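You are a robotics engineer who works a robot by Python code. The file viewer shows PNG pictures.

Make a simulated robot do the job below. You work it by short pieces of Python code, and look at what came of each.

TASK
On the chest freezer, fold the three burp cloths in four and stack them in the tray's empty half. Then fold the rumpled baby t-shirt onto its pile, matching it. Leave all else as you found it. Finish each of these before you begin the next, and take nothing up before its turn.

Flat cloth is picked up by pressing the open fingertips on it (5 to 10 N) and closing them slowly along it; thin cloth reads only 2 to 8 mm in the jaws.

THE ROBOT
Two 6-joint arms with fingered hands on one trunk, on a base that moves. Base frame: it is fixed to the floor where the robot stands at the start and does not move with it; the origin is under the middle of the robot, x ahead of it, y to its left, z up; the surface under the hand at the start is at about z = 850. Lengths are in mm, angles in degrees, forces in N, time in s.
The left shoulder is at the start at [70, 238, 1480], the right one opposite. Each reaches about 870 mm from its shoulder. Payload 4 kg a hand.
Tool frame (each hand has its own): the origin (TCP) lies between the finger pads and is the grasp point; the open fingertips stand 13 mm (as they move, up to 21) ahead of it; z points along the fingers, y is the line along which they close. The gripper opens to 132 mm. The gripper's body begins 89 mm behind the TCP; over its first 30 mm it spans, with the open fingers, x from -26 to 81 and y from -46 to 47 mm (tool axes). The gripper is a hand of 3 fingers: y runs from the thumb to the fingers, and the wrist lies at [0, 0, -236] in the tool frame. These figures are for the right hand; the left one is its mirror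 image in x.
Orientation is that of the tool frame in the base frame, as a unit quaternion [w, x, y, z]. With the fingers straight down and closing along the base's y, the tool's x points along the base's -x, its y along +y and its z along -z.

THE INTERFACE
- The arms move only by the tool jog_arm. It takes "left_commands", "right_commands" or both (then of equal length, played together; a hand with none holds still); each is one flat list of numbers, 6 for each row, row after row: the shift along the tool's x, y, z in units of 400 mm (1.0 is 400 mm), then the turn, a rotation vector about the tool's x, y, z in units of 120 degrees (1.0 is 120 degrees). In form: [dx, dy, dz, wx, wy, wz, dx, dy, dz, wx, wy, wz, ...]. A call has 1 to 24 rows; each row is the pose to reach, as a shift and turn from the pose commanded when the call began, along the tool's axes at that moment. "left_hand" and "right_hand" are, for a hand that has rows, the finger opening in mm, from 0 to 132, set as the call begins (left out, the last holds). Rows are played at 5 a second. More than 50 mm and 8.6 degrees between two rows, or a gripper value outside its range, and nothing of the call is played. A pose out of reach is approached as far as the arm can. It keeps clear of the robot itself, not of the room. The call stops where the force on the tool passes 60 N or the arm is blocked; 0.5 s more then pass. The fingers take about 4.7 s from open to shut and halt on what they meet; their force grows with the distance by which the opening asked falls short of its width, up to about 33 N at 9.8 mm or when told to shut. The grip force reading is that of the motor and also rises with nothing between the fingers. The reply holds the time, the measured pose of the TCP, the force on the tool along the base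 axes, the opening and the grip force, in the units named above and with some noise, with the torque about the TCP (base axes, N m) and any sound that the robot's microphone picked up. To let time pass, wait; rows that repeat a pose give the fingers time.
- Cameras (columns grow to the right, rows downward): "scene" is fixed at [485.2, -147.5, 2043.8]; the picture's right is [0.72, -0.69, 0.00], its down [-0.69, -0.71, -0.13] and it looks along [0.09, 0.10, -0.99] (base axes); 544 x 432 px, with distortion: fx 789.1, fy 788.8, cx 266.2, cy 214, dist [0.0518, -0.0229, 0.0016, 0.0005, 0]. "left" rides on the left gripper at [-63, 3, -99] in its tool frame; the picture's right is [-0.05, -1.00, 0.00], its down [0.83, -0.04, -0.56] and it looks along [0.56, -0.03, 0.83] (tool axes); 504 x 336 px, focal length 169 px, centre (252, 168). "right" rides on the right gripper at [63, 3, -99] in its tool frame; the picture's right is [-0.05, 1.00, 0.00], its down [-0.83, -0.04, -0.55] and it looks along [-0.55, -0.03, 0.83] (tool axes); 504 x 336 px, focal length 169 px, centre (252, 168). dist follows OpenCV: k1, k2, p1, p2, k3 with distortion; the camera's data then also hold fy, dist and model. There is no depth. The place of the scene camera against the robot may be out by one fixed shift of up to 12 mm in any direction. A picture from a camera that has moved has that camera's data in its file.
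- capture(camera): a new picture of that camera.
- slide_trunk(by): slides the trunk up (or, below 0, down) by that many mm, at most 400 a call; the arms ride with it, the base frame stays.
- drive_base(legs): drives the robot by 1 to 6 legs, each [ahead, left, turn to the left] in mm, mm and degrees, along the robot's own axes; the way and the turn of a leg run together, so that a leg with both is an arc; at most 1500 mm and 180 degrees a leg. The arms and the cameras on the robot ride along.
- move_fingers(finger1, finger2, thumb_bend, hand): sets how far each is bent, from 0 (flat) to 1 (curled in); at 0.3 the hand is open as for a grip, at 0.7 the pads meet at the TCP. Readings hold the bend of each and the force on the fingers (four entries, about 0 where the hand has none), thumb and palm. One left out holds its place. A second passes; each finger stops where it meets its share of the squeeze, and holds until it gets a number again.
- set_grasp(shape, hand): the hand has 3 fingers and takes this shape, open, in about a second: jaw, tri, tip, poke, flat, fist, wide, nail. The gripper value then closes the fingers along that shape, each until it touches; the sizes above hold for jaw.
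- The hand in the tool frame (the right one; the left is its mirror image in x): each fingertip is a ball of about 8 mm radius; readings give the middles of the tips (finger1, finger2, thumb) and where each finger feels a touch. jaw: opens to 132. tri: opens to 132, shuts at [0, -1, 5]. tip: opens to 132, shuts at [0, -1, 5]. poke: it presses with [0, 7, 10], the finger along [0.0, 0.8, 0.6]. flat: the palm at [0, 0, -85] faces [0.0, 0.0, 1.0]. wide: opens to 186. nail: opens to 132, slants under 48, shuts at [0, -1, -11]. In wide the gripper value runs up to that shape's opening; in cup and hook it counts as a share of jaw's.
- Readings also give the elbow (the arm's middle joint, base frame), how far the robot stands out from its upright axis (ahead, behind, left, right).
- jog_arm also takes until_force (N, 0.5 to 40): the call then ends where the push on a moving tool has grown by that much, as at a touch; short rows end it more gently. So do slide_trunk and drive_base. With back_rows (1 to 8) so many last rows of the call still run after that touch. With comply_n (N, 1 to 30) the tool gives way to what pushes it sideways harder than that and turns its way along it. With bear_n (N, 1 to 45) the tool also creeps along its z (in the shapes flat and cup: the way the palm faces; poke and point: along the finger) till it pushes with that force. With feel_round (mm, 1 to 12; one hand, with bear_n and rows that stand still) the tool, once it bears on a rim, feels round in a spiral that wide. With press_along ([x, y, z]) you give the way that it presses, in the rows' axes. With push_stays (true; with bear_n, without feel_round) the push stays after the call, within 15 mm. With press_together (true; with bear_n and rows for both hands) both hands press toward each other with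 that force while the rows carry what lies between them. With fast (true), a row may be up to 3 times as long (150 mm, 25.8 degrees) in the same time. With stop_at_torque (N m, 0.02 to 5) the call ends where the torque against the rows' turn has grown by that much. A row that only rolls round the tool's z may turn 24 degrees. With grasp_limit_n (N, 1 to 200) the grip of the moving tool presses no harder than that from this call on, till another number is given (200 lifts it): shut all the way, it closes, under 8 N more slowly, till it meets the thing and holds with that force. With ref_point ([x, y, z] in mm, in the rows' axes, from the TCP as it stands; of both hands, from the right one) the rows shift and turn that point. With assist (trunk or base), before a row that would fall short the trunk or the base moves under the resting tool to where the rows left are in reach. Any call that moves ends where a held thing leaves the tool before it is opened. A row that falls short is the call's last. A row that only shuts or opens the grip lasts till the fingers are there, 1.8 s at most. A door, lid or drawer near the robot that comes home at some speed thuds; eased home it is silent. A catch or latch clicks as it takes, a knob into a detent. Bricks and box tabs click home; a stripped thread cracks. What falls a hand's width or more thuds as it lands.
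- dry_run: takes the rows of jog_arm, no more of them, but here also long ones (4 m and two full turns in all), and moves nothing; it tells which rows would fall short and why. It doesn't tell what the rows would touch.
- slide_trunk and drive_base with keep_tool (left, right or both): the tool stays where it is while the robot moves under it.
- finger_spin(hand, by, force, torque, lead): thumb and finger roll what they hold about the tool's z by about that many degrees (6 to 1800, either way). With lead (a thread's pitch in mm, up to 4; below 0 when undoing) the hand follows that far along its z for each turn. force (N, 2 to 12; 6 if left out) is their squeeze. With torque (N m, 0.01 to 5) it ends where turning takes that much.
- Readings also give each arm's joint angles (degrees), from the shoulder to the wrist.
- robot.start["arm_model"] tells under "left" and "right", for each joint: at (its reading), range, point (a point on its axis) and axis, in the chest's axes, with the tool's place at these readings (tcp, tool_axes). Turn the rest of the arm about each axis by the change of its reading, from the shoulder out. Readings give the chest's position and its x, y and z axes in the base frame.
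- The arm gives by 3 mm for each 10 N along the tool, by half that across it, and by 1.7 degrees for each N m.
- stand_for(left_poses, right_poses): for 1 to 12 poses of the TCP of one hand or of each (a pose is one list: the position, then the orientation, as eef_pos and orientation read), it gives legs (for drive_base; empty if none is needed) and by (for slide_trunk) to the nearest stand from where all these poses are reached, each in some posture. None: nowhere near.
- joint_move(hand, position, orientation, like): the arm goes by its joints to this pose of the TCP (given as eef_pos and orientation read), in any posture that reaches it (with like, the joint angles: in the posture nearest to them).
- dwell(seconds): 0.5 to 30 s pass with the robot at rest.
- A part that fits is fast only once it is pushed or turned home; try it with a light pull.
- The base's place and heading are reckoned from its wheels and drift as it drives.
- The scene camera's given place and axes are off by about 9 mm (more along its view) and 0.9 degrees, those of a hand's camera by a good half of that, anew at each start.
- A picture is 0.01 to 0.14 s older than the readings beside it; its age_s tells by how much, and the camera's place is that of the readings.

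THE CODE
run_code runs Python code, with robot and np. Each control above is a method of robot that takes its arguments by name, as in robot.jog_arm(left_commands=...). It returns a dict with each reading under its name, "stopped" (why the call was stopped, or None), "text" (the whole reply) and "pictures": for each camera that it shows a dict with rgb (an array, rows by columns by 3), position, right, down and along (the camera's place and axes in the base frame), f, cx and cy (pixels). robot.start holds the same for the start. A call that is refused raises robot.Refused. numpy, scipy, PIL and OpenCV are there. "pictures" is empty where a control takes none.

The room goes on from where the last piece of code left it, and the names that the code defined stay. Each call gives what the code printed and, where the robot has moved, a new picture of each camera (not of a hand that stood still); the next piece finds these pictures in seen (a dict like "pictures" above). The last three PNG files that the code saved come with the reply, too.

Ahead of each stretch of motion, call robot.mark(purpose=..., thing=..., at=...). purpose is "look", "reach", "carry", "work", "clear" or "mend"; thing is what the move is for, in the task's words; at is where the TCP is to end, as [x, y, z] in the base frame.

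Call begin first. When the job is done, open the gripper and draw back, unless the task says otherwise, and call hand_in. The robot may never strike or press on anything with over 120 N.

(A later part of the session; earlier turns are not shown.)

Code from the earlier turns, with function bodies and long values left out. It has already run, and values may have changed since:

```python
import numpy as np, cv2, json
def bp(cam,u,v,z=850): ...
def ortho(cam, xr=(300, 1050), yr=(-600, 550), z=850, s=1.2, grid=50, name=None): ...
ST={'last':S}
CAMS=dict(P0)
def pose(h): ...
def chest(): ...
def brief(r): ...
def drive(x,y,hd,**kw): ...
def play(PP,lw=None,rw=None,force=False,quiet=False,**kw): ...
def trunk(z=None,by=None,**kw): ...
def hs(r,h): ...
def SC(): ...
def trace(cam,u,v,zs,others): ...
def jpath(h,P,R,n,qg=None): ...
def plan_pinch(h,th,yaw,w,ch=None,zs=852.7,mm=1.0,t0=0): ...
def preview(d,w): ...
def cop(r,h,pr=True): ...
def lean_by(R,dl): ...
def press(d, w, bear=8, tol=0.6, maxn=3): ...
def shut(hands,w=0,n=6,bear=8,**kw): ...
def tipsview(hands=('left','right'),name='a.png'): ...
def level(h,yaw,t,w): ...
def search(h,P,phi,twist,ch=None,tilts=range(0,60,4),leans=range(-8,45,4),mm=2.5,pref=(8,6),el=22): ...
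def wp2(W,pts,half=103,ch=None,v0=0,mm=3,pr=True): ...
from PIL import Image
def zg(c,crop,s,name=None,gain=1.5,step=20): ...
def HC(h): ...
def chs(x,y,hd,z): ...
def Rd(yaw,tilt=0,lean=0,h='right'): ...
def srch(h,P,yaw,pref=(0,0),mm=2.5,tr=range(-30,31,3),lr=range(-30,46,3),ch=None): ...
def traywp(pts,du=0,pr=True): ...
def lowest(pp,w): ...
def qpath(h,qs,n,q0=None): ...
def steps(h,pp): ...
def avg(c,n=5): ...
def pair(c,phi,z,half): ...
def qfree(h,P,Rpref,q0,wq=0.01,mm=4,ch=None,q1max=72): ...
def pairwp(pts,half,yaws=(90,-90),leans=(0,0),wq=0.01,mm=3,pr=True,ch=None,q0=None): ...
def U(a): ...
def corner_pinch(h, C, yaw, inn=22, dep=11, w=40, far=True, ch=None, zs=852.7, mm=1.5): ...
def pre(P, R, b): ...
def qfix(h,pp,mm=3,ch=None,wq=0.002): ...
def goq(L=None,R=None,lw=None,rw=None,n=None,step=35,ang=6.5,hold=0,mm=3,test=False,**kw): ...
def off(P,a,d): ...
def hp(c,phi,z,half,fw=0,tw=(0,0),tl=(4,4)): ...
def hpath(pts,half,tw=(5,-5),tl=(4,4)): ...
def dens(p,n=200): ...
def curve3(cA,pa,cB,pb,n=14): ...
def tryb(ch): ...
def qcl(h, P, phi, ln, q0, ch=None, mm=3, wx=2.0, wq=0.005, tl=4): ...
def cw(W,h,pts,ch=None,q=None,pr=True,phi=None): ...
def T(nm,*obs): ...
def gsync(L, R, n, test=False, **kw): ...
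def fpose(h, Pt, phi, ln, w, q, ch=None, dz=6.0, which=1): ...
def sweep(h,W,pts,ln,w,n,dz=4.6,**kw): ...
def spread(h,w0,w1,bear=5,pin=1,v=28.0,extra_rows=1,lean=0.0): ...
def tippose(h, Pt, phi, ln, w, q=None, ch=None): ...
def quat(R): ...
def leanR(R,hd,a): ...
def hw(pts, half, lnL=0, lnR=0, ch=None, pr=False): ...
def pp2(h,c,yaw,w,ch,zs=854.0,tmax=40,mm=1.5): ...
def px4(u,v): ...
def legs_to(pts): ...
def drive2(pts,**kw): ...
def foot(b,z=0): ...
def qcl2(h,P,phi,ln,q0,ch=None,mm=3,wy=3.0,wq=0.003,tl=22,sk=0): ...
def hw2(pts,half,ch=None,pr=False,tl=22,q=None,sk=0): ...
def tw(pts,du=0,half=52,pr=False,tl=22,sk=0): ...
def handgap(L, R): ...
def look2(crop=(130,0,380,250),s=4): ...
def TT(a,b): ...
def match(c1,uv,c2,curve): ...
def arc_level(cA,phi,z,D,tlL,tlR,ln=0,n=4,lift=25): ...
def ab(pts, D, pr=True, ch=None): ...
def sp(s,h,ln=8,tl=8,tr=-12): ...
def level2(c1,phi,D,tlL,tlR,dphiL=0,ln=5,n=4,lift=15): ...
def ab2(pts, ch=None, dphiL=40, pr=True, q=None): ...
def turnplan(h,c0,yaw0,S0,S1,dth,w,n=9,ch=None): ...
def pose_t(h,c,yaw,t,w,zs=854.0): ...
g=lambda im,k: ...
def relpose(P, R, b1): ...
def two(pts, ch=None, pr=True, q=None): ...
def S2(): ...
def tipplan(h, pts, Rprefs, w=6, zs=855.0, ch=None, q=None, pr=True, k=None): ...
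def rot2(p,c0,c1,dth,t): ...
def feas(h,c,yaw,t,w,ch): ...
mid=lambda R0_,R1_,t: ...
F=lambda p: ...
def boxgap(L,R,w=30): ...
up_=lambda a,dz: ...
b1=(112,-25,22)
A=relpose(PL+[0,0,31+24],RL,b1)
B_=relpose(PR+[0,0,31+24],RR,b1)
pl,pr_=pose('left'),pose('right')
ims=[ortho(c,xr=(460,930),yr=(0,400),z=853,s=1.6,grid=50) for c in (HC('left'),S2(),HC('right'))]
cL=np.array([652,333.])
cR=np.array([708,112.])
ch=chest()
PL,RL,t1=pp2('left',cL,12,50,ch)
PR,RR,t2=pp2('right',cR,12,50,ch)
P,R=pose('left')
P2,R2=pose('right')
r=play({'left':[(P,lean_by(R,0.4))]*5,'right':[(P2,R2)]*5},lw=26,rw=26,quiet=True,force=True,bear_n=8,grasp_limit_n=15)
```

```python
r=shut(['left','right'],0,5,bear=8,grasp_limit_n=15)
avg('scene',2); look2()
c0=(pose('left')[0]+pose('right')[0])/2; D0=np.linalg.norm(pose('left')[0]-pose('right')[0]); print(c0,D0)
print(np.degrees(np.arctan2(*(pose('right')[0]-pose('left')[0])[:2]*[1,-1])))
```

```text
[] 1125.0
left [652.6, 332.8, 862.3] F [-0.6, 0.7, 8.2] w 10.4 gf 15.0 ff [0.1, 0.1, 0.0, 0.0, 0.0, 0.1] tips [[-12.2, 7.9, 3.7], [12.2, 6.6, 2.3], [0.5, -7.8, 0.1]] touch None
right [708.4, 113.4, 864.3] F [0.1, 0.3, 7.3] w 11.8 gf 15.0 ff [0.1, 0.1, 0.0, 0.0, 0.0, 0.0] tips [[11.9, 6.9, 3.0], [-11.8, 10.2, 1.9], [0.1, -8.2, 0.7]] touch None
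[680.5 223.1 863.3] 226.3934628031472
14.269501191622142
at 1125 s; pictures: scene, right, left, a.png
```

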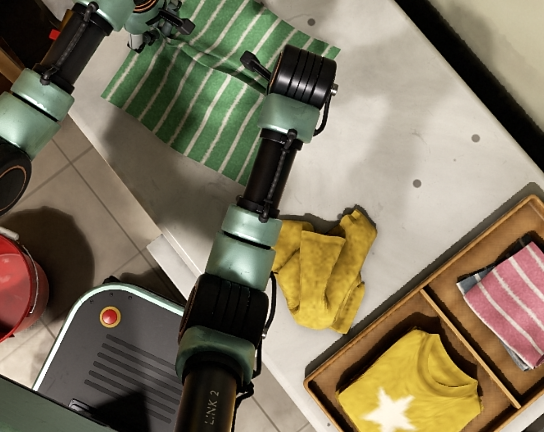

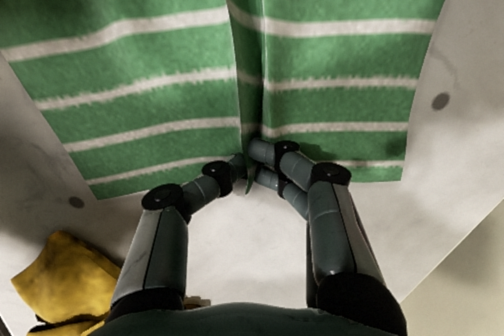

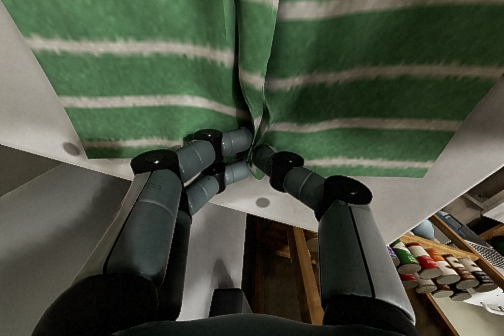

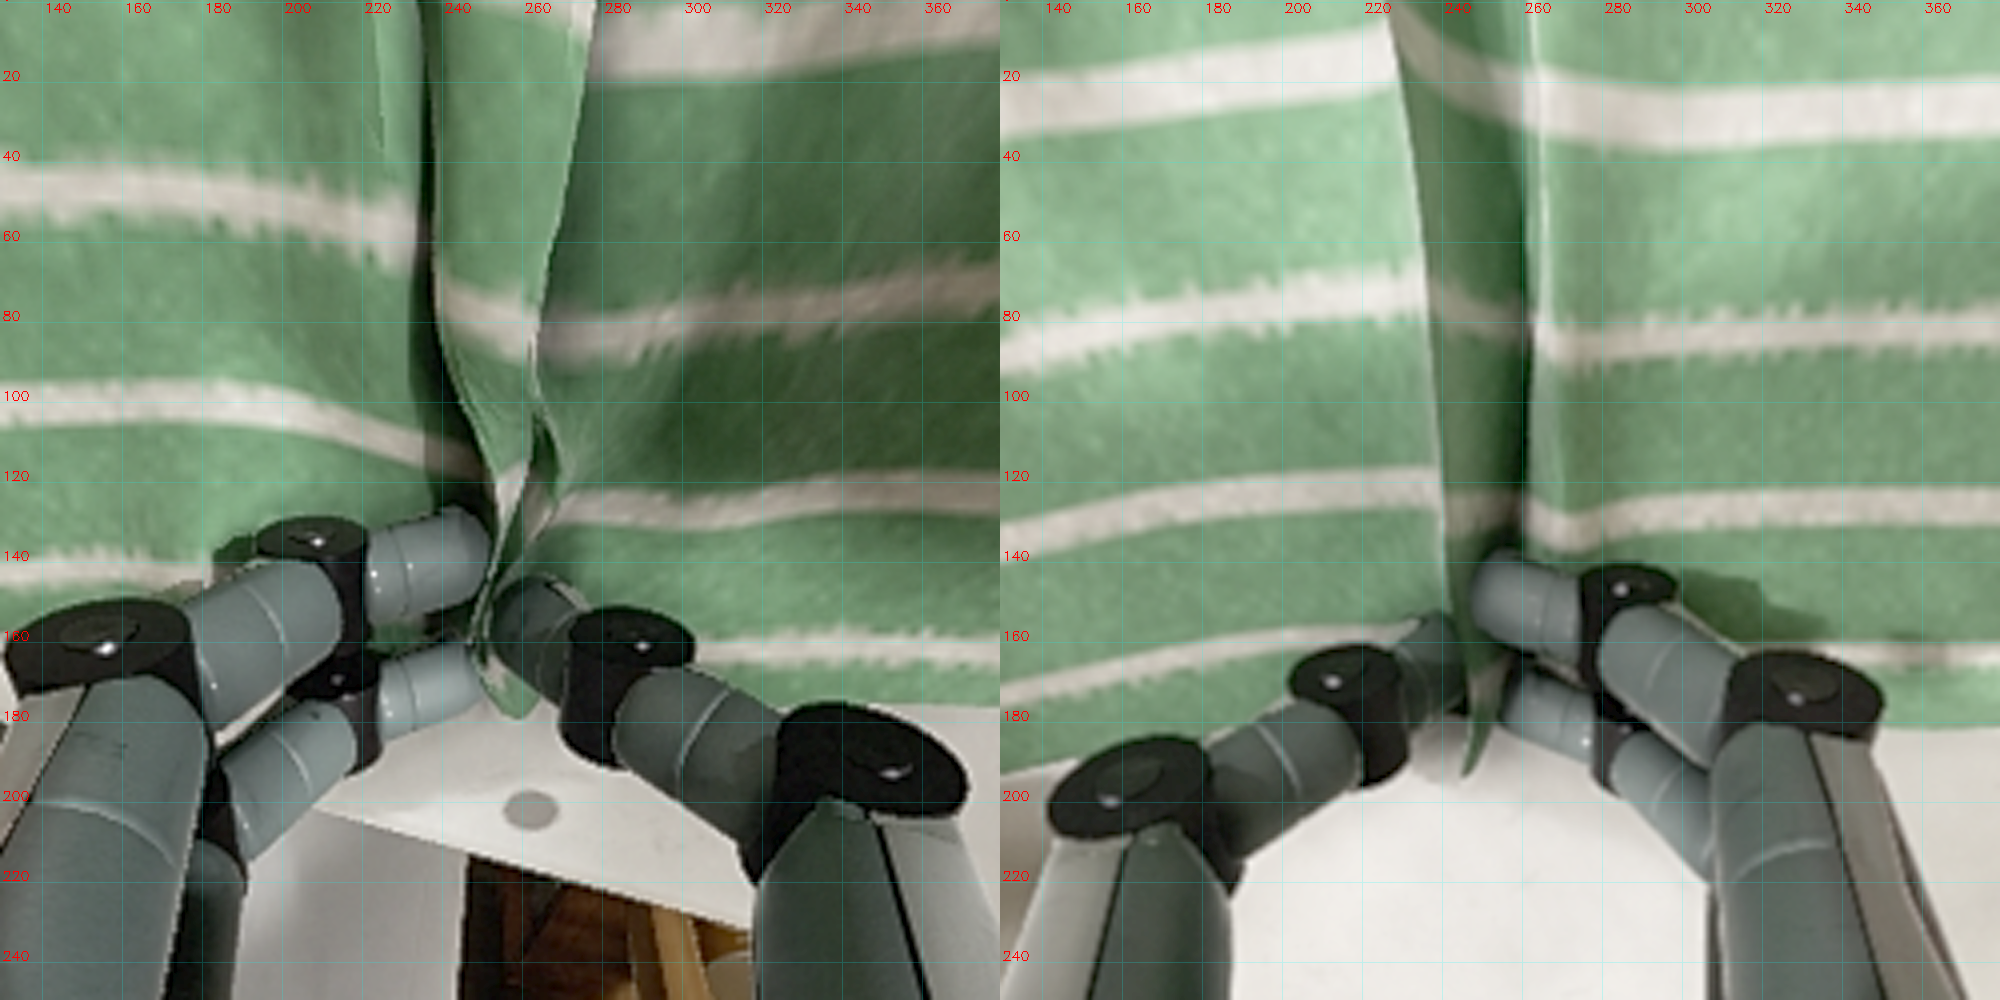

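```python
import linecache
ks=[k for k in linecache.cache if 'site-packages' not in k and 'lib/python' not in k]
print(len(ks),ks[-3:])
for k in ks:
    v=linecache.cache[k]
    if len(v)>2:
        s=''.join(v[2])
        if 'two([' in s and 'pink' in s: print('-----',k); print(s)
```

```text
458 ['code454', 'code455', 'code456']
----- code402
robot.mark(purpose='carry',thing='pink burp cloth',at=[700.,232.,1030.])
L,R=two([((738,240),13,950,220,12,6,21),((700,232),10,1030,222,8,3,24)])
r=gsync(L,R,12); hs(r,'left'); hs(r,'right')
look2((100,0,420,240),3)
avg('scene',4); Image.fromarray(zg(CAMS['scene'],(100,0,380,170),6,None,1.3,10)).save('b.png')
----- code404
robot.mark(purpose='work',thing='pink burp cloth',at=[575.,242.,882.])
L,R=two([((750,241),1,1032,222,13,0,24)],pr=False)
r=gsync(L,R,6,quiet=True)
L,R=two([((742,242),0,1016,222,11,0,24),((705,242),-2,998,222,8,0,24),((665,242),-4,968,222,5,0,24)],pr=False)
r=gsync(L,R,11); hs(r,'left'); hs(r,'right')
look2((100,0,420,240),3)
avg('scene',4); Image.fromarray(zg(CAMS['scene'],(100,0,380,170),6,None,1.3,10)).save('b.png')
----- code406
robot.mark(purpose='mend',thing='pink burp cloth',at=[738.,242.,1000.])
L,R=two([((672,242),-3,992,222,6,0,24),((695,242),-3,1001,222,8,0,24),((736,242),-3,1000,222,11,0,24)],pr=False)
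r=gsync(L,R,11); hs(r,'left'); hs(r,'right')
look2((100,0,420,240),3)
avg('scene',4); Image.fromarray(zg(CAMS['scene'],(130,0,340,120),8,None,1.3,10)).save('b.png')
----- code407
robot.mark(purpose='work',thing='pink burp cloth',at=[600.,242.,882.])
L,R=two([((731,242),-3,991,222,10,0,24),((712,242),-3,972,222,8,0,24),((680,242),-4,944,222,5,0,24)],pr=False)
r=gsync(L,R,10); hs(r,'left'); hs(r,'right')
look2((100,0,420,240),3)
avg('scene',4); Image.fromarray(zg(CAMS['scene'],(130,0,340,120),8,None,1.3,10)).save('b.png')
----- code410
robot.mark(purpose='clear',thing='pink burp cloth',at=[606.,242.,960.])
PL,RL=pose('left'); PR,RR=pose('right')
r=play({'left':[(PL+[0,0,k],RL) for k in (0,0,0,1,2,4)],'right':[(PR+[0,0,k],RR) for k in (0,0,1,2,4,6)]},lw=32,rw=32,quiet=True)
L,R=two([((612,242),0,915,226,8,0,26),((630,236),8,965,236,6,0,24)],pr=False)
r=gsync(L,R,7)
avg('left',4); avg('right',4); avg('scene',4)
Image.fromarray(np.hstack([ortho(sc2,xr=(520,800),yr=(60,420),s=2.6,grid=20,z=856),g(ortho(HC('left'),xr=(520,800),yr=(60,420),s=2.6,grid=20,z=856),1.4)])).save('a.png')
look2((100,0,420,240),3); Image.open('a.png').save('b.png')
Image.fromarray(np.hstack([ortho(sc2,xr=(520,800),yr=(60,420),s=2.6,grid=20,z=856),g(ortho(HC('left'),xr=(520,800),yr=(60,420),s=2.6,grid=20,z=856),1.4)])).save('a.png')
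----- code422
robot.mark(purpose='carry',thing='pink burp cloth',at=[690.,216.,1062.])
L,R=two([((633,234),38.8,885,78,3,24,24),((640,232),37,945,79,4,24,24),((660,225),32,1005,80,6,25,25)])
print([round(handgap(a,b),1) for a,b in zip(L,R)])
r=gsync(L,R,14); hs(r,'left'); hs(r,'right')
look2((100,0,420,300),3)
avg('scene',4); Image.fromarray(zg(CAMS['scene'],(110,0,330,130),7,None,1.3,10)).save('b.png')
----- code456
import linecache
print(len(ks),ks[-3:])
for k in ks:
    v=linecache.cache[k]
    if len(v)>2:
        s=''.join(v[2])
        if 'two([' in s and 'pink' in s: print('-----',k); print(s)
at 1125 s; pictures: none, as the robot has not moved
```

```python
robot.mark(purpose='carry',thing='green burp cloth',at=[748.,241.,1034.])
trunk(1350)
L,R=two([((688,226),12,945,225,5,0,14),((722,236),6,1005,224,10,0,20),((748,241),1,1036,223,13,0,24)])
r=gsync(L,R,14); hs(r,'left'); hs(r,'right')
look2((100,0,420,240),3)
avg('scene',4); Image.fromarray(zg(CAMS['scene'],(100,0,380,170),6,None,1.3,10)).save('b.png')
```

```text
chest [118.7, -19.7, 1349.1] None
[665. 336. 945.] [44, -12, 0, 57, -8, -97, -3] [ 0.09  0.   -1.  ] | [711. 116. 945.] [34, -11, 0, 72, 6, -100, 16] [ 0.05  0.27 -0.96]
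[ 710.  347. 1005.] [53, -11, 0, 51, -5, -95, -8] [ 0.17  0.   -0.98] | [ 734.  125. 1005.] [35, -11, 0, 81, 7, -101, 21] [ 0.16  0.35 -0.92]
[ 746.  352. 1036.] [62, -10, 0, 40, -2, -89, -12] [ 0.23  0.   -0.97] | [ 750.  130. 1036.] [36, -11, 0, 84, 8, -99, 25] [ 0.21  0.41 -0.89]
dist [226, 226, 226, 225, 225, 225, 225, 224, 224, 224, 224, 223, 223, 223] (np.float64(17.0), np.float64(1.7)) (np.float64(14.2), np.float64(2.8)) low 882 880
NOTE ["left joints allow a turn about the tool's z of: [160.0, -180.0]", "right joints allow a turn about the tool's z of: [140.0, -190.0]"]
t 1129.5 stopped None
  left [745.6, 352.3, 1037.6] F [0.0, 0.4, 0.3] w 6.1 gf 14.8 q [60.4, -10.3, 0.0, 43.8, -2.3, -91.4, -12.4]
  right [749.1, 129.0, 1037.3] F [-0.2, 0.5, -1.3] w 5.5 gf 14.8 q [35.7, -10.8, 0.0, 85.6, 8.0, -99.8, 25.0]
left [745.6, 352.3, 1037.6] F [0.0, 0.4, 0.3] w 6.1 gf 14.8 ff [0.0, 0.0, 0.0, 0.0, 0.1, 0.0] tips [[-11.8, 7.6, 3.8], [12.3, 6.7, 3.3], [-0.5, -7.0, 1.8]] touch None
right [749.1, 129.0, 1037.3] F [-0.2, 0.5, -1.3] w 5.5 gf 14.8 ff [0.0, 0.0, 0.1, 0.1, 0.0, 0.1] tips [[12.4, 6.4, 3.4], [-11.4, 8.0, 2.7], [-0.1, -5.5, 1.2]] touch None
at 1131 s; pictures: scene, right, left, a.png, b.png
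```

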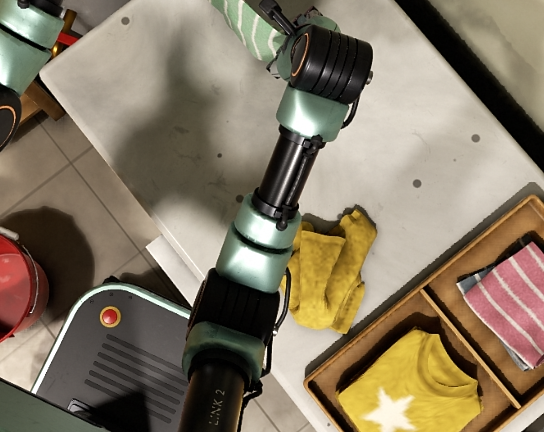

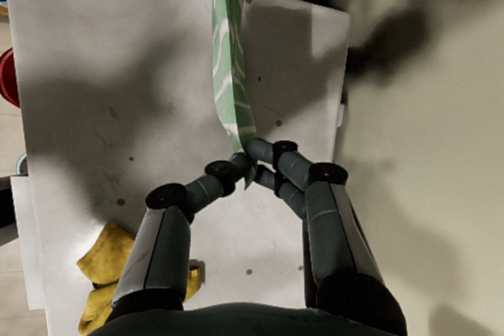

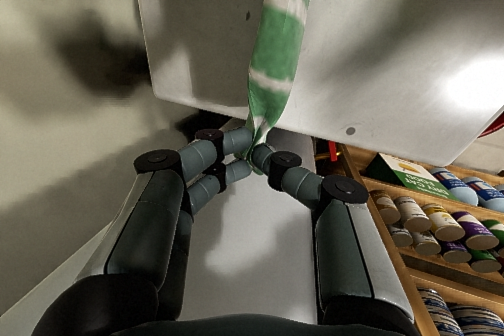

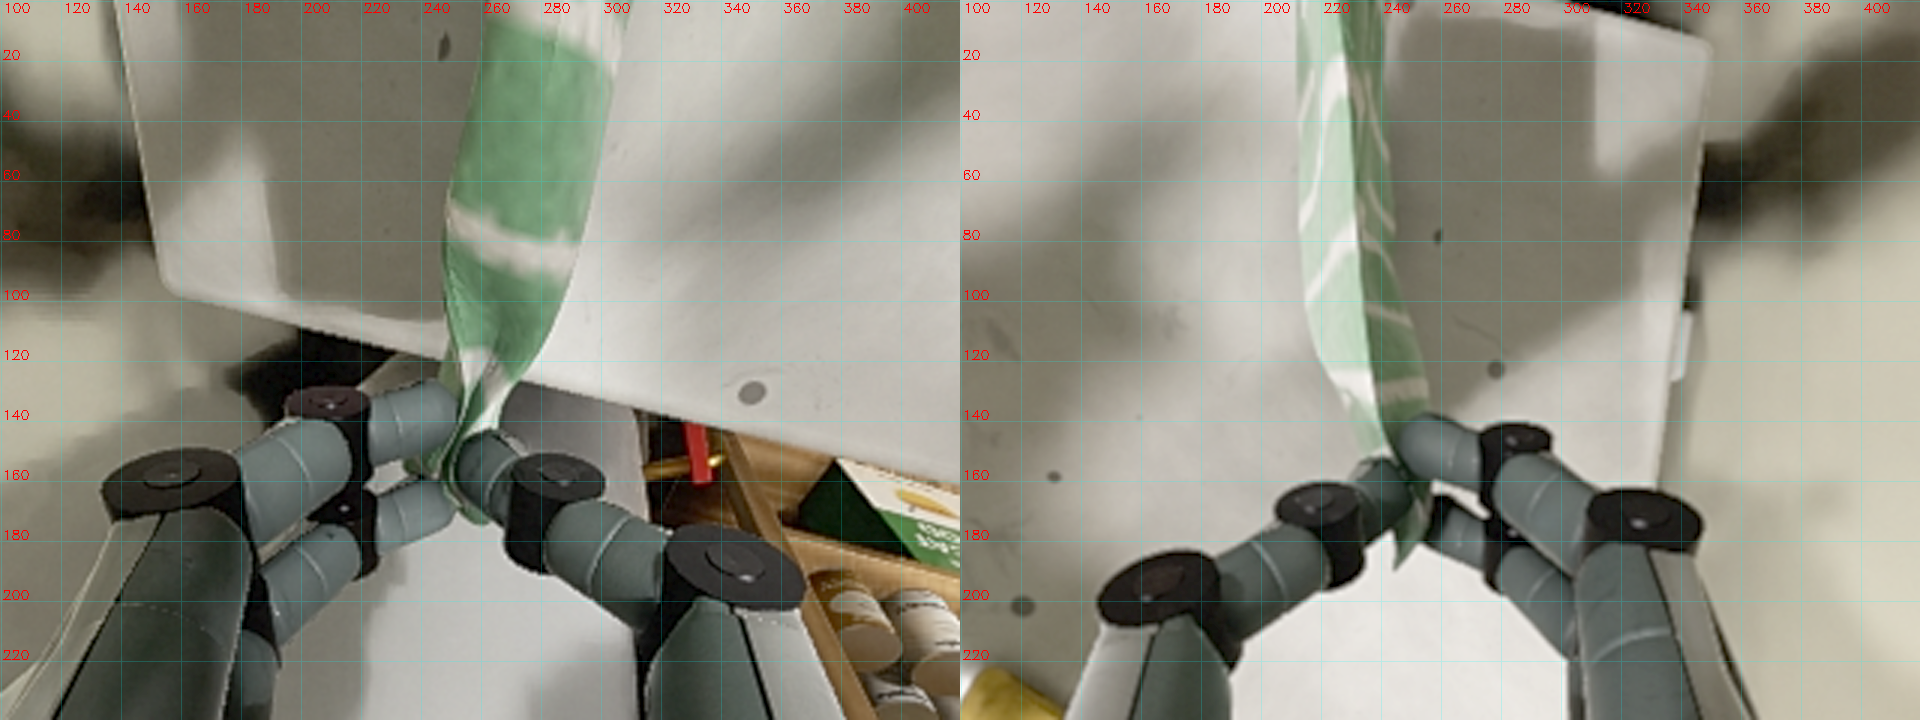

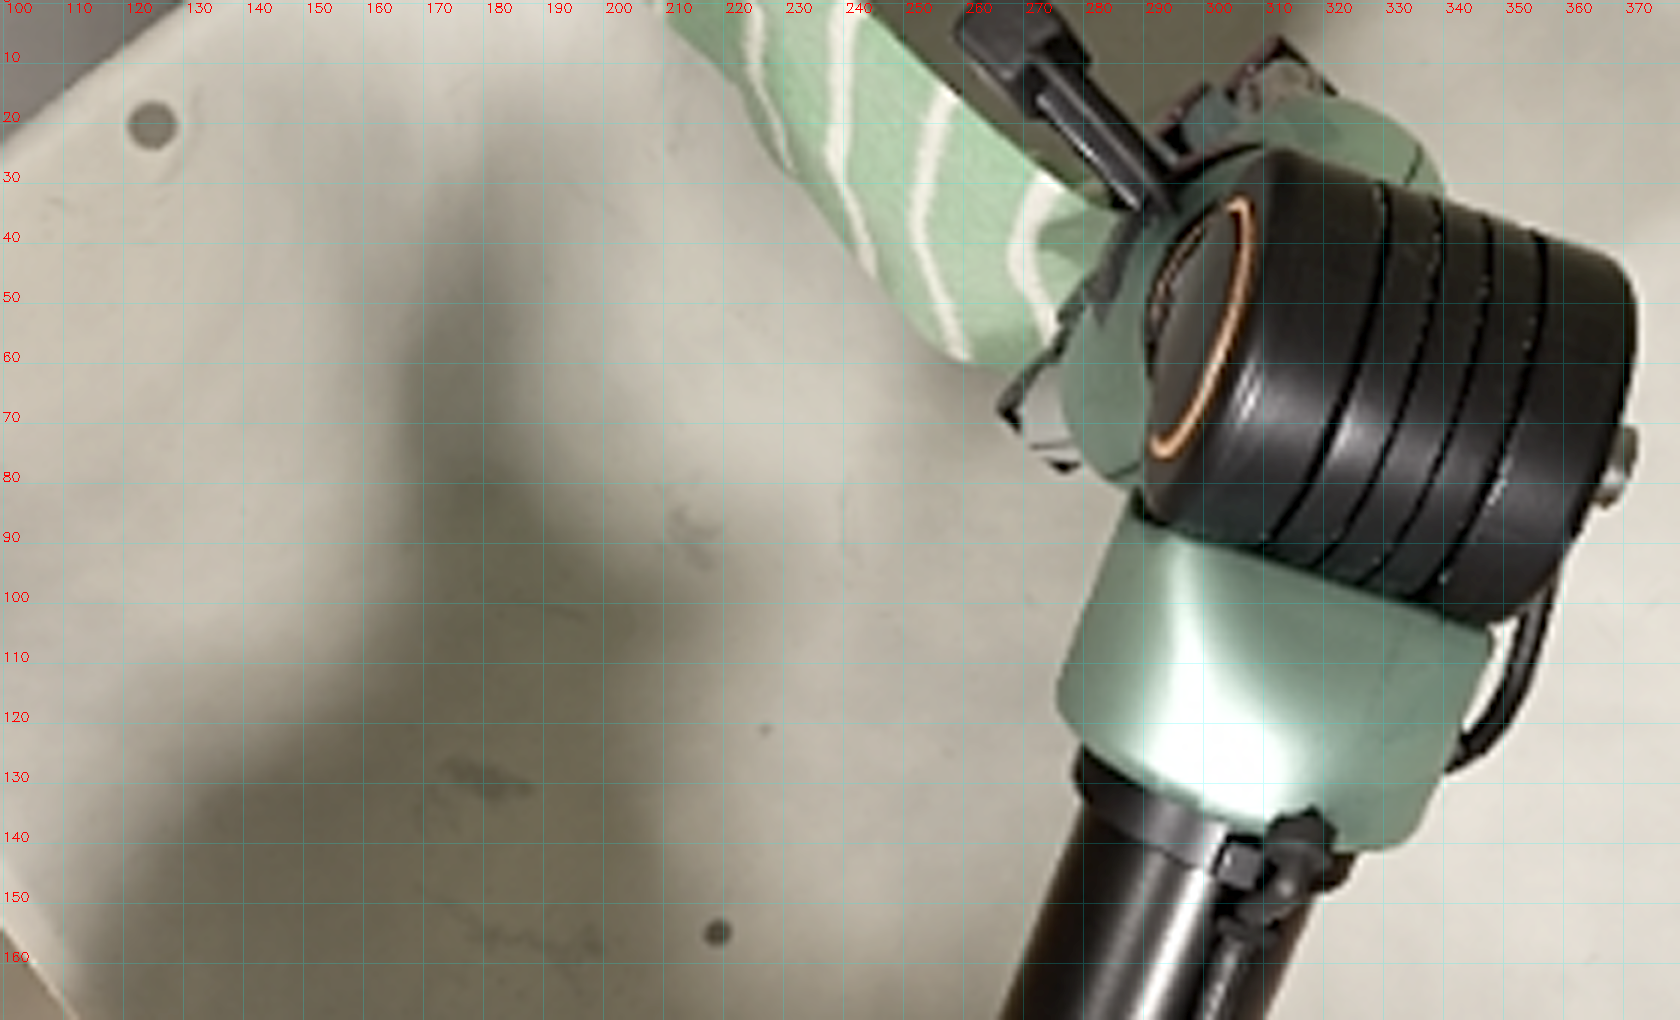

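```python
robot.mark(purpose='work',thing='green burp cloth: first fold',at=[600.,242.,884.])
L,R=two([((745,241),0,1020,223,12,0,24),((726,241),-1,1003,223,10,0,24),((700,241),-3,985,223,8,0,24),((672,241),-4,961,223,5,0,24)],pr=False)
r=gsync(L,R,13); hs(r,'left'); hs(r,'right')
look2((100,0,420,240),3)
avg('scene',4); Image.fromarray(zg(CAMS['scene'],(130,0,340,120),8,None,1.3,10)).save('b.png')
```

```text
dist [223, 223, 223, 223, 223, 223, 223, 223, 223, 223, 223, 223, 223] (np.float64(10.5), np.float64(0.9)) (np.float64(11.5), np.float64(2.6)) low 948 941
NOTE ["left joints allow a turn about the tool's z of: [150.0, -190.0]", "right joints allow a turn about the tool's z of: [130.0, -210.0]"]
t 1134.1 stopped None
  left [679.3, 352.5, 960.2] F [0.1, 0.4, 0.6] w 6.1 gf 15.1 q [48.9, -9.4, 0.0, 52.3, -4.5, -96.8, -19.6]
  right [664.2, 129.8, 960.3] F [0.1, 0.8, -0.7] w 5.5 gf 15.0 q [24.7, -8.7, 0.0, 86.9, 22.8, -101.1, 37.2]
left [679.3, 352.5, 960.2] F [0.1, 0.4, 0.6] w 6.1 gf 15.1 ff [0.0, 0.0, 0.0, 0.0, 0.1, 0.0] tips [[-11.8, 7.6, 3.8], [12.3, 6.7, 3.3], [0.1, -7.9, 1.1]] touch None
right [664.2, 129.8, 960.3] F [0.1, 0.8, -0.7] w 5.5 gf 15.0 ff [0.1, 0.0, 0.0, 0.0, 0.0, 0.0] tips [[12.4, 6.4, 3.4], [-11.4, 8.0, 2.7], [-0.1, -5.5, 1.2]] touch None
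at 1134 s; pictures: scene, right, left, a.png, b.png
```

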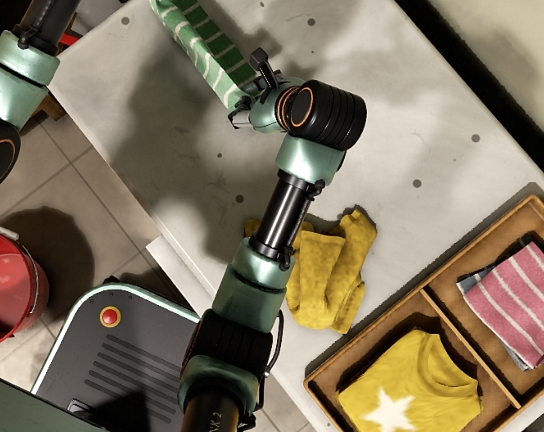

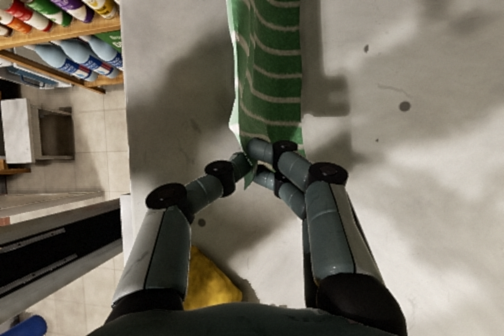

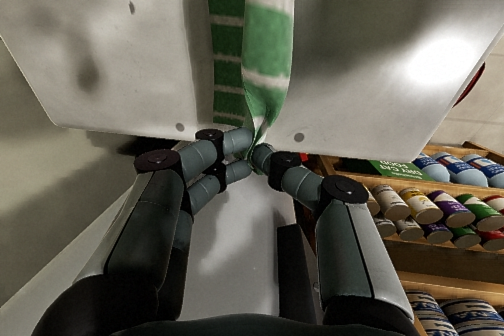

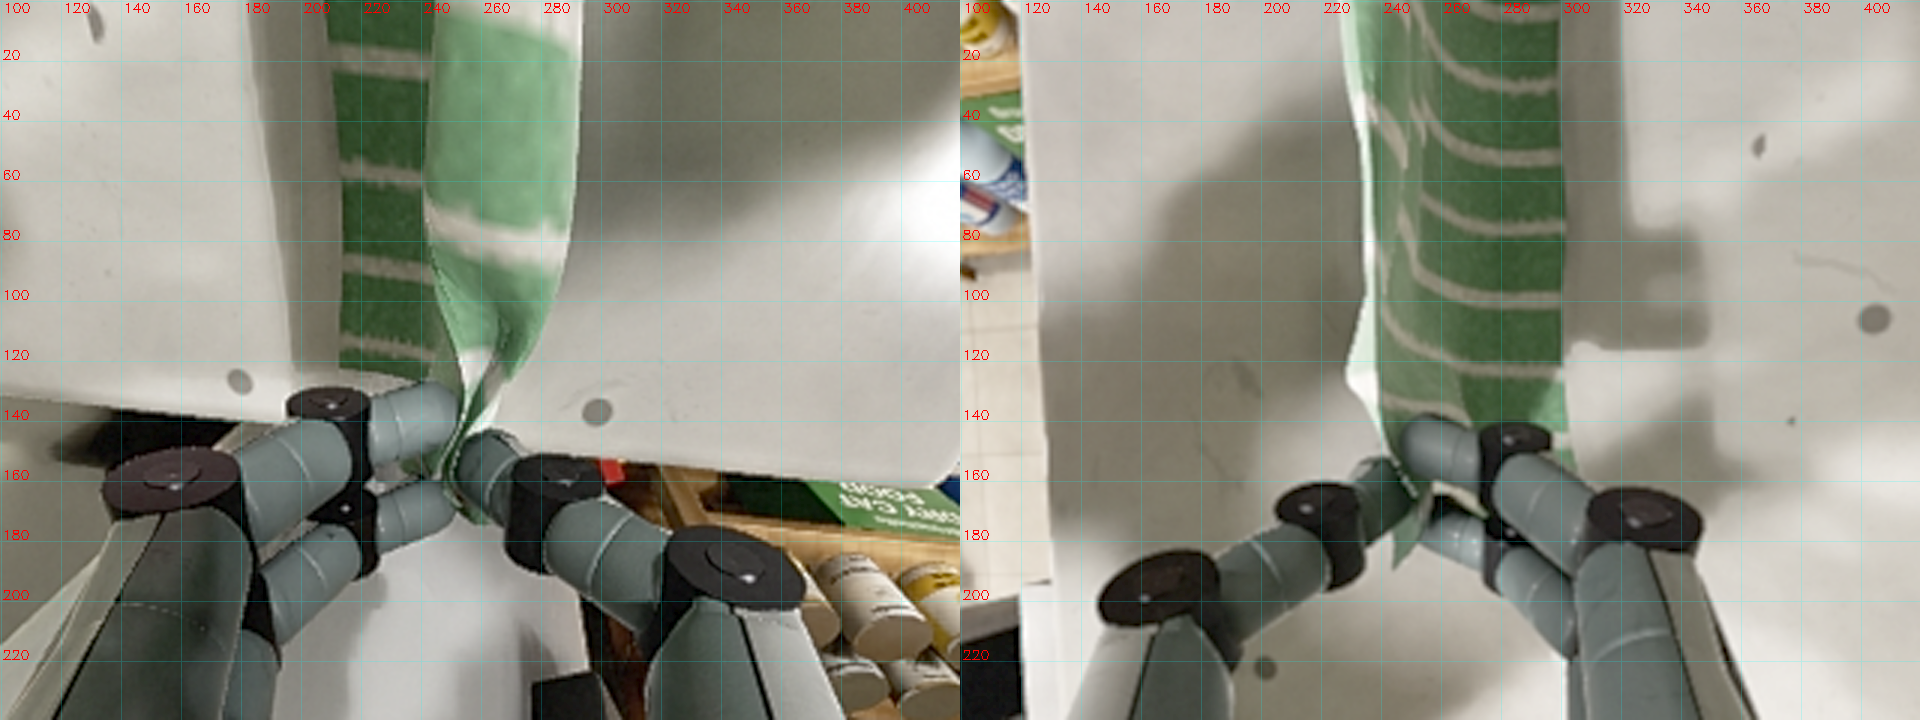

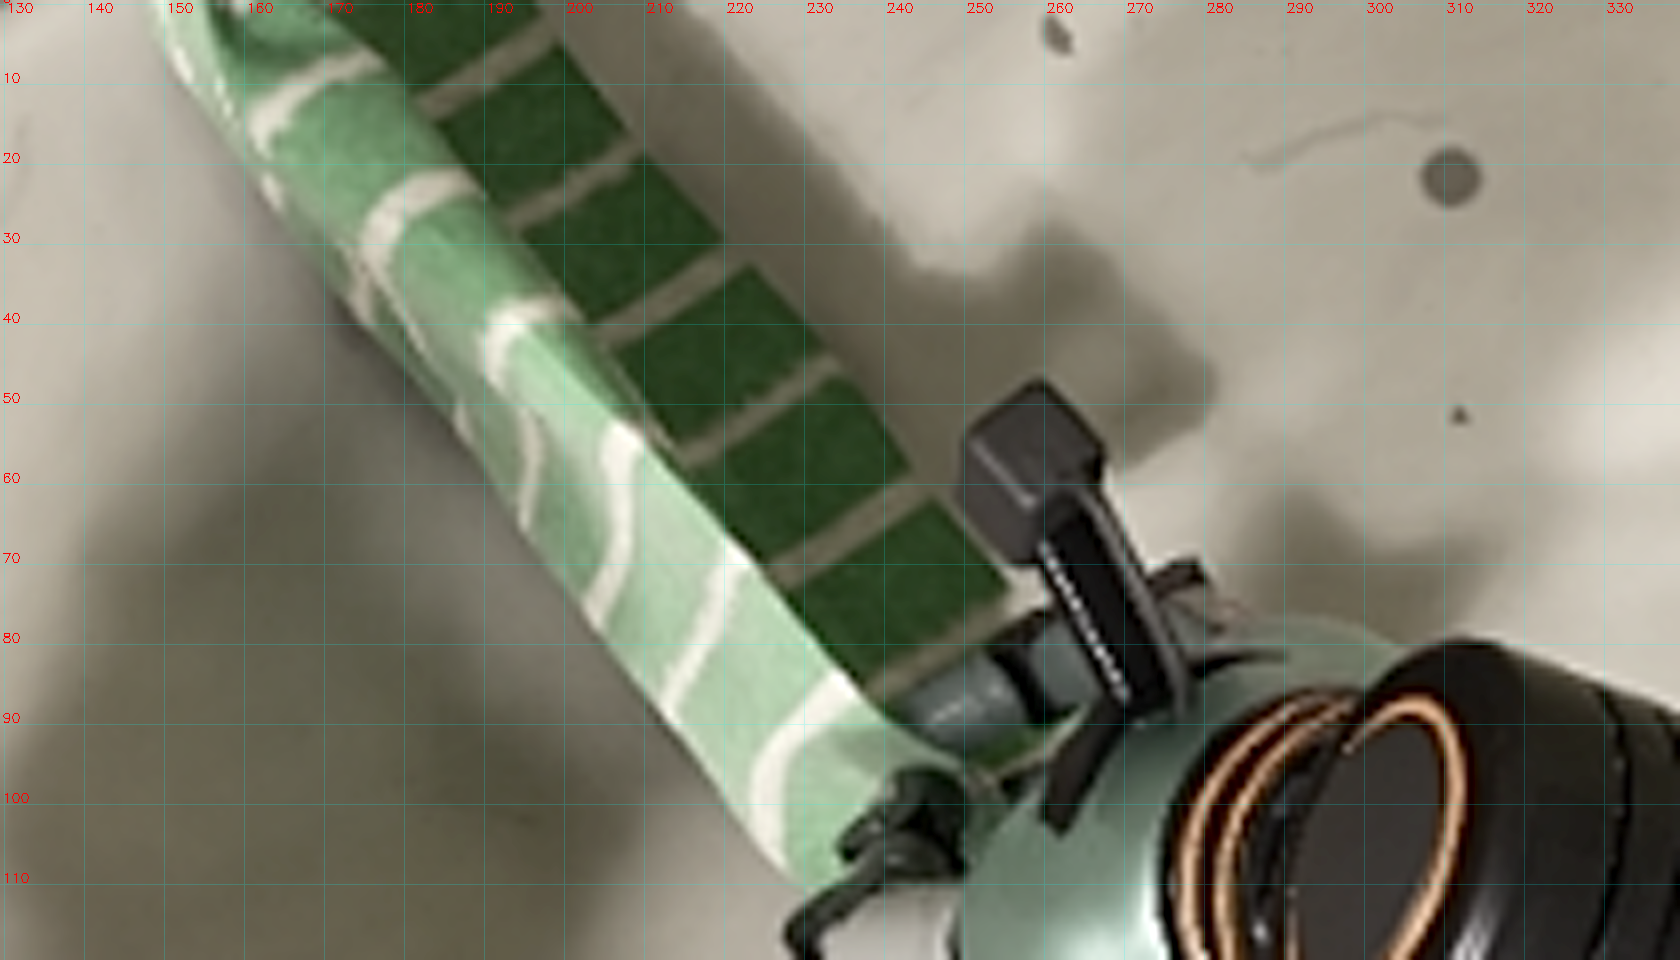

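```python
print([bp(S2(),*uv,856).round()[:2].tolist() for uv in [(199,4),(221,31),(255,73)]])
L,R=two([((642,241),-4,928,223,4,0,24),((615,241),-4,902,223,5,0,24),((592,241),-4,885,223,10,0,24)],pr=False)
r=gsync(L,R,12); hs(r,'left'); hs(r,'right')
look2((100,0,420,240),3)
avg('scene',4); Image.fromarray(zg(CAMS['scene'],(100,0,330,150),7,None,1.3,10)).save('b.png')
```

```text
[[732.0, 312.0], [727.0, 256.0], [718.0, 170.0]]
dist [223, 223, 223, 223, 223, 223, 223, 223, 223, 223, 223, 223] (np.float64(11.5), np.float64(1.6)) (np.float64(11.4), np.float64(2.2)) low 871 863
NOTE ["left joints allow a turn about the tool's z of: [140.0, -190.0]", "right joints allow a turn about the tool's z of: [140.0, -200.0]"]
t 1137.1 stopped None
  left [599.3, 351.8, 884.9] F [0.4, 0.2, 0.7] w 6.1 gf 15.3 q [25.6, -7.1, 0.0, 77.7, -2.8, -94.0, -23.1]
  right [584.7, 129.8, 884.9] F [0.3, 1.2, -0.6] w 5.5 gf 15.2 q [3.9, -7.1, 0.0, 93.8, 37.7, -83.0, 29.0]
left [599.3, 351.8, 884.9] F [0.4, 0.2, 0.7] w 6.1 gf 15.3 ff [0.0, 0.0, 0.0, 0.0, 0.0, 0.0] tips [[-11.8, 7.6, 3.8], [12.3, 6.7, 3.3], [0.2, -6.9, 2.2]] touch None
right [584.7, 129.8, 884.9] F [0.3, 1.2, -0.6] w 5.5 gf 15.2 ff [0.0, 0.1, 0.1, 0.1, 0.1, 0.1] tips [[12.4, 6.4, 3.4], [-11.4, 8.0, 2.7], [-0.1, -5.5, 1.2]] touch None
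at 1137 s; pictures: scene, right, left, a.png, b.png
```

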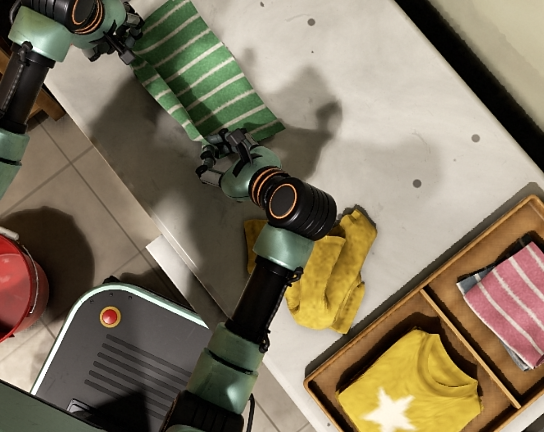

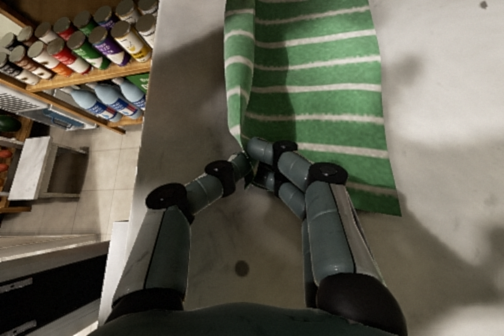

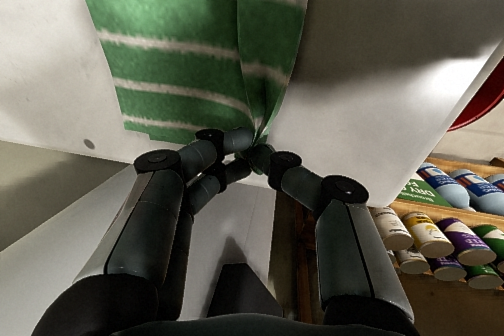

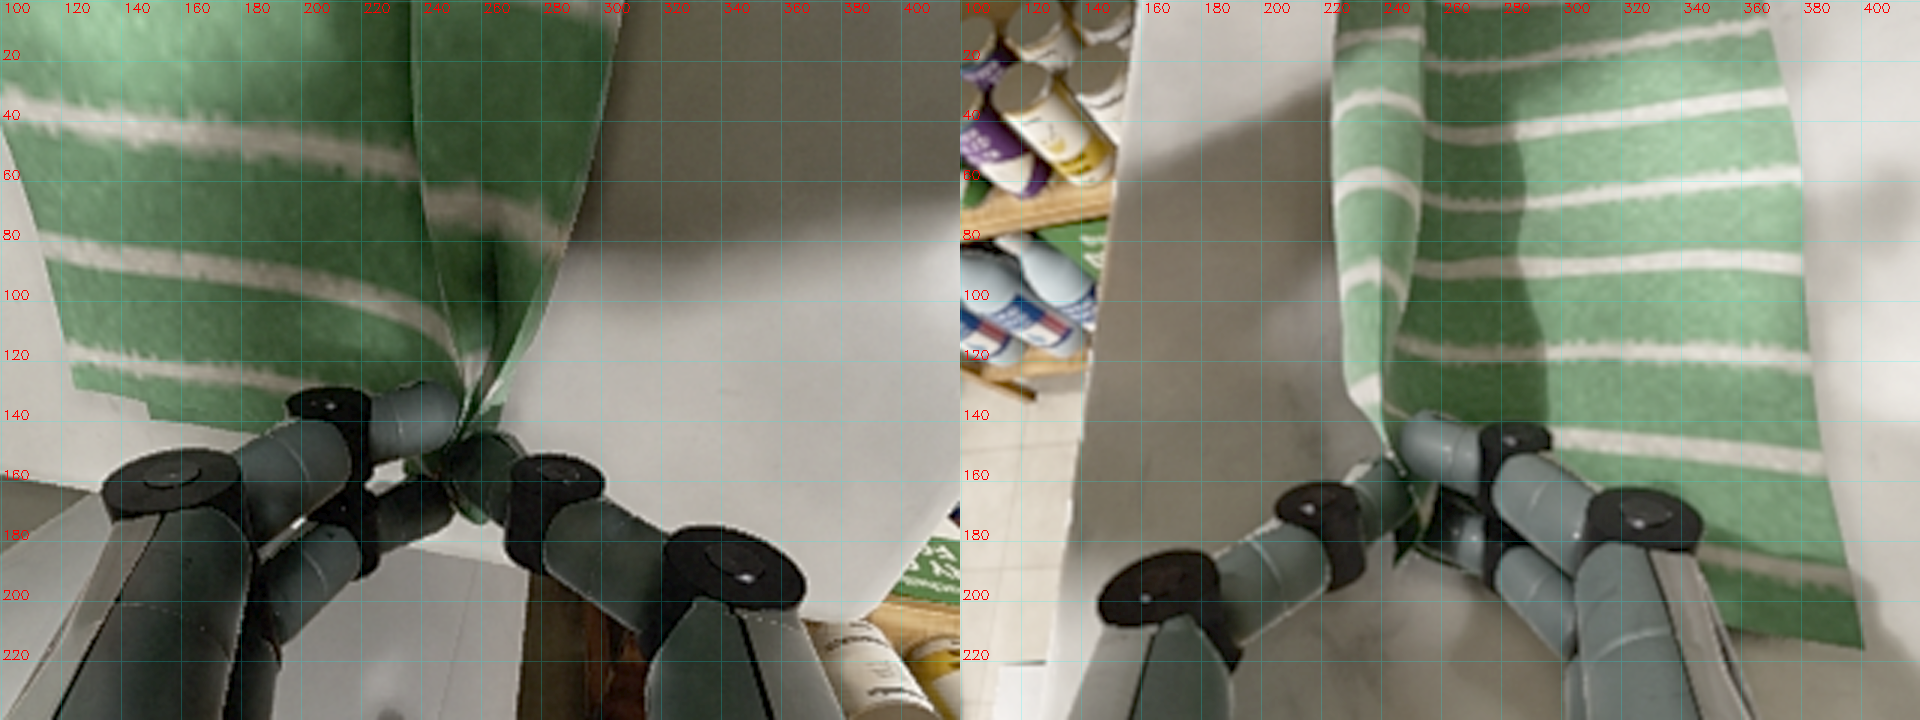

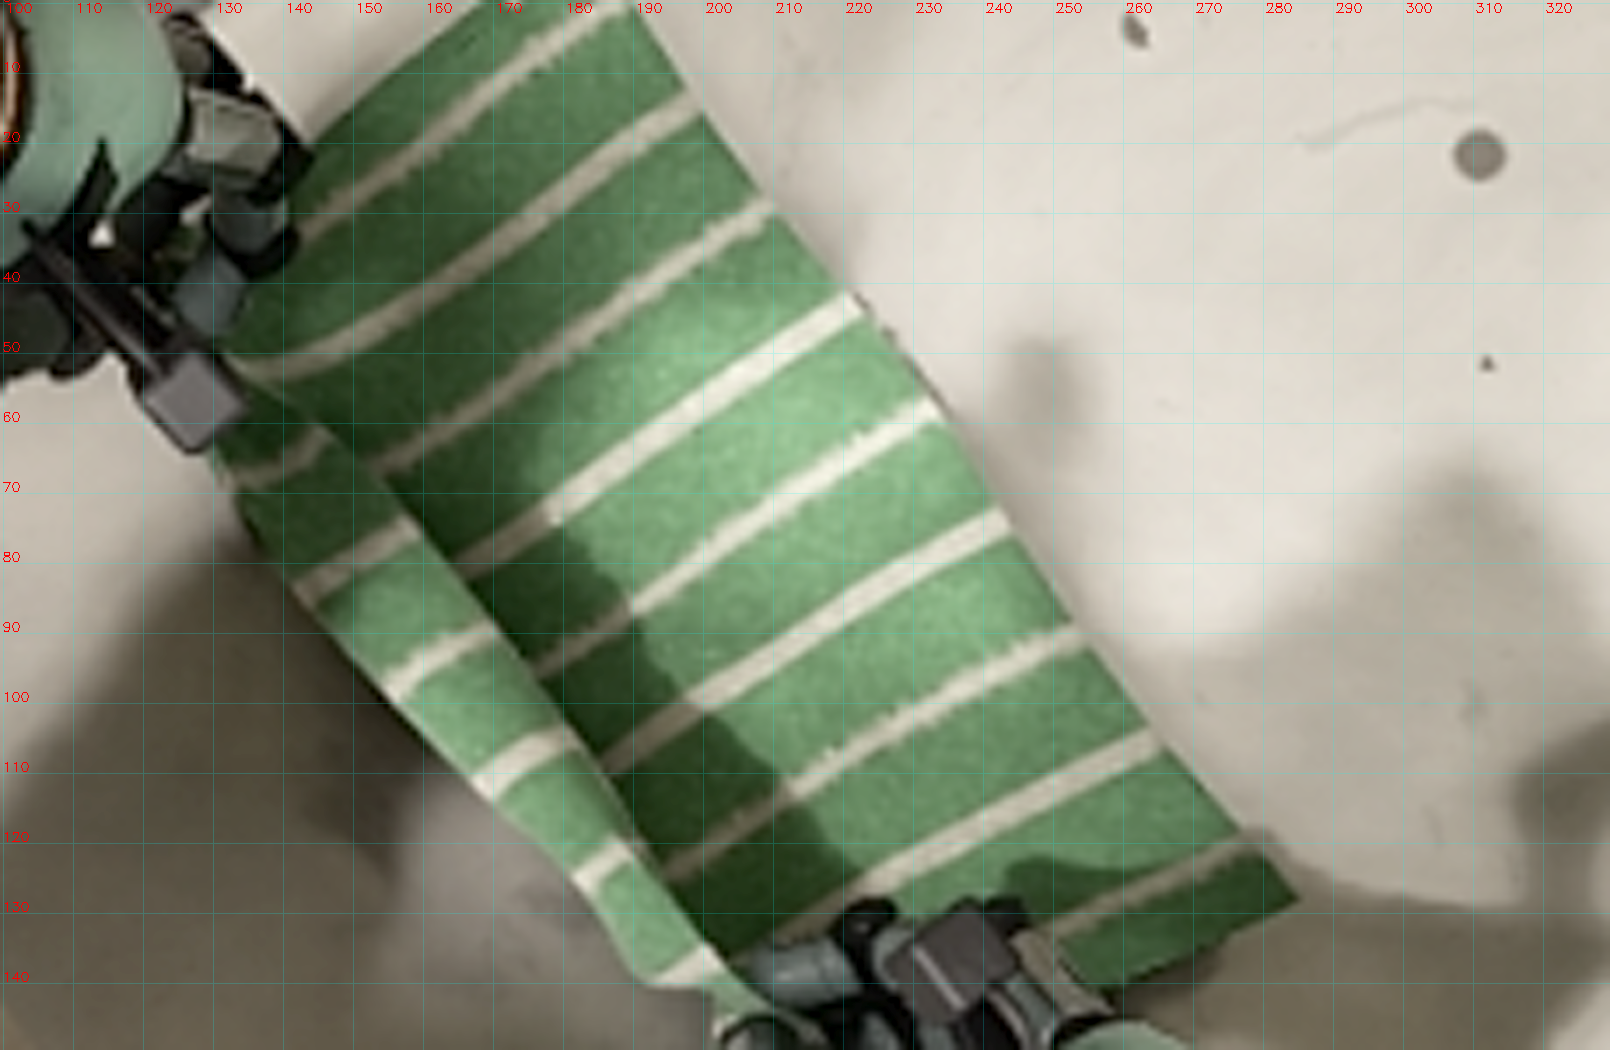

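```python
avg('left',8); avg('right',8); avg('scene',6)
cl,cr=HC('left'),HC('right')
print('L top',bp(cl,124,128.5,856).round(),'L low',bp(cl,148,139,854).round(),'R top',bp(cr,401,216,856).round(), bp(S2(),285,128,856).round())
A_=zg(CAMS['left'],(90,60,290,190),5,None,1.5,10); B_=zg(CAMS['right'],(230,110,430,240),5,None,1.7,10)
Image.fromarray(np.vstack([np.hstack([A_,B_]),zg(CAMS['scene'],(150,0,350,140),10,None,1.2,10)[:1400]])).save('a.png')
```

```text
L top [728. 349. 856.] L low [708. 359. 854.] R top [682.  84. 856.] [691.  75. 856.]
at 1137 s; pictures: none, as the robot has not moved
```

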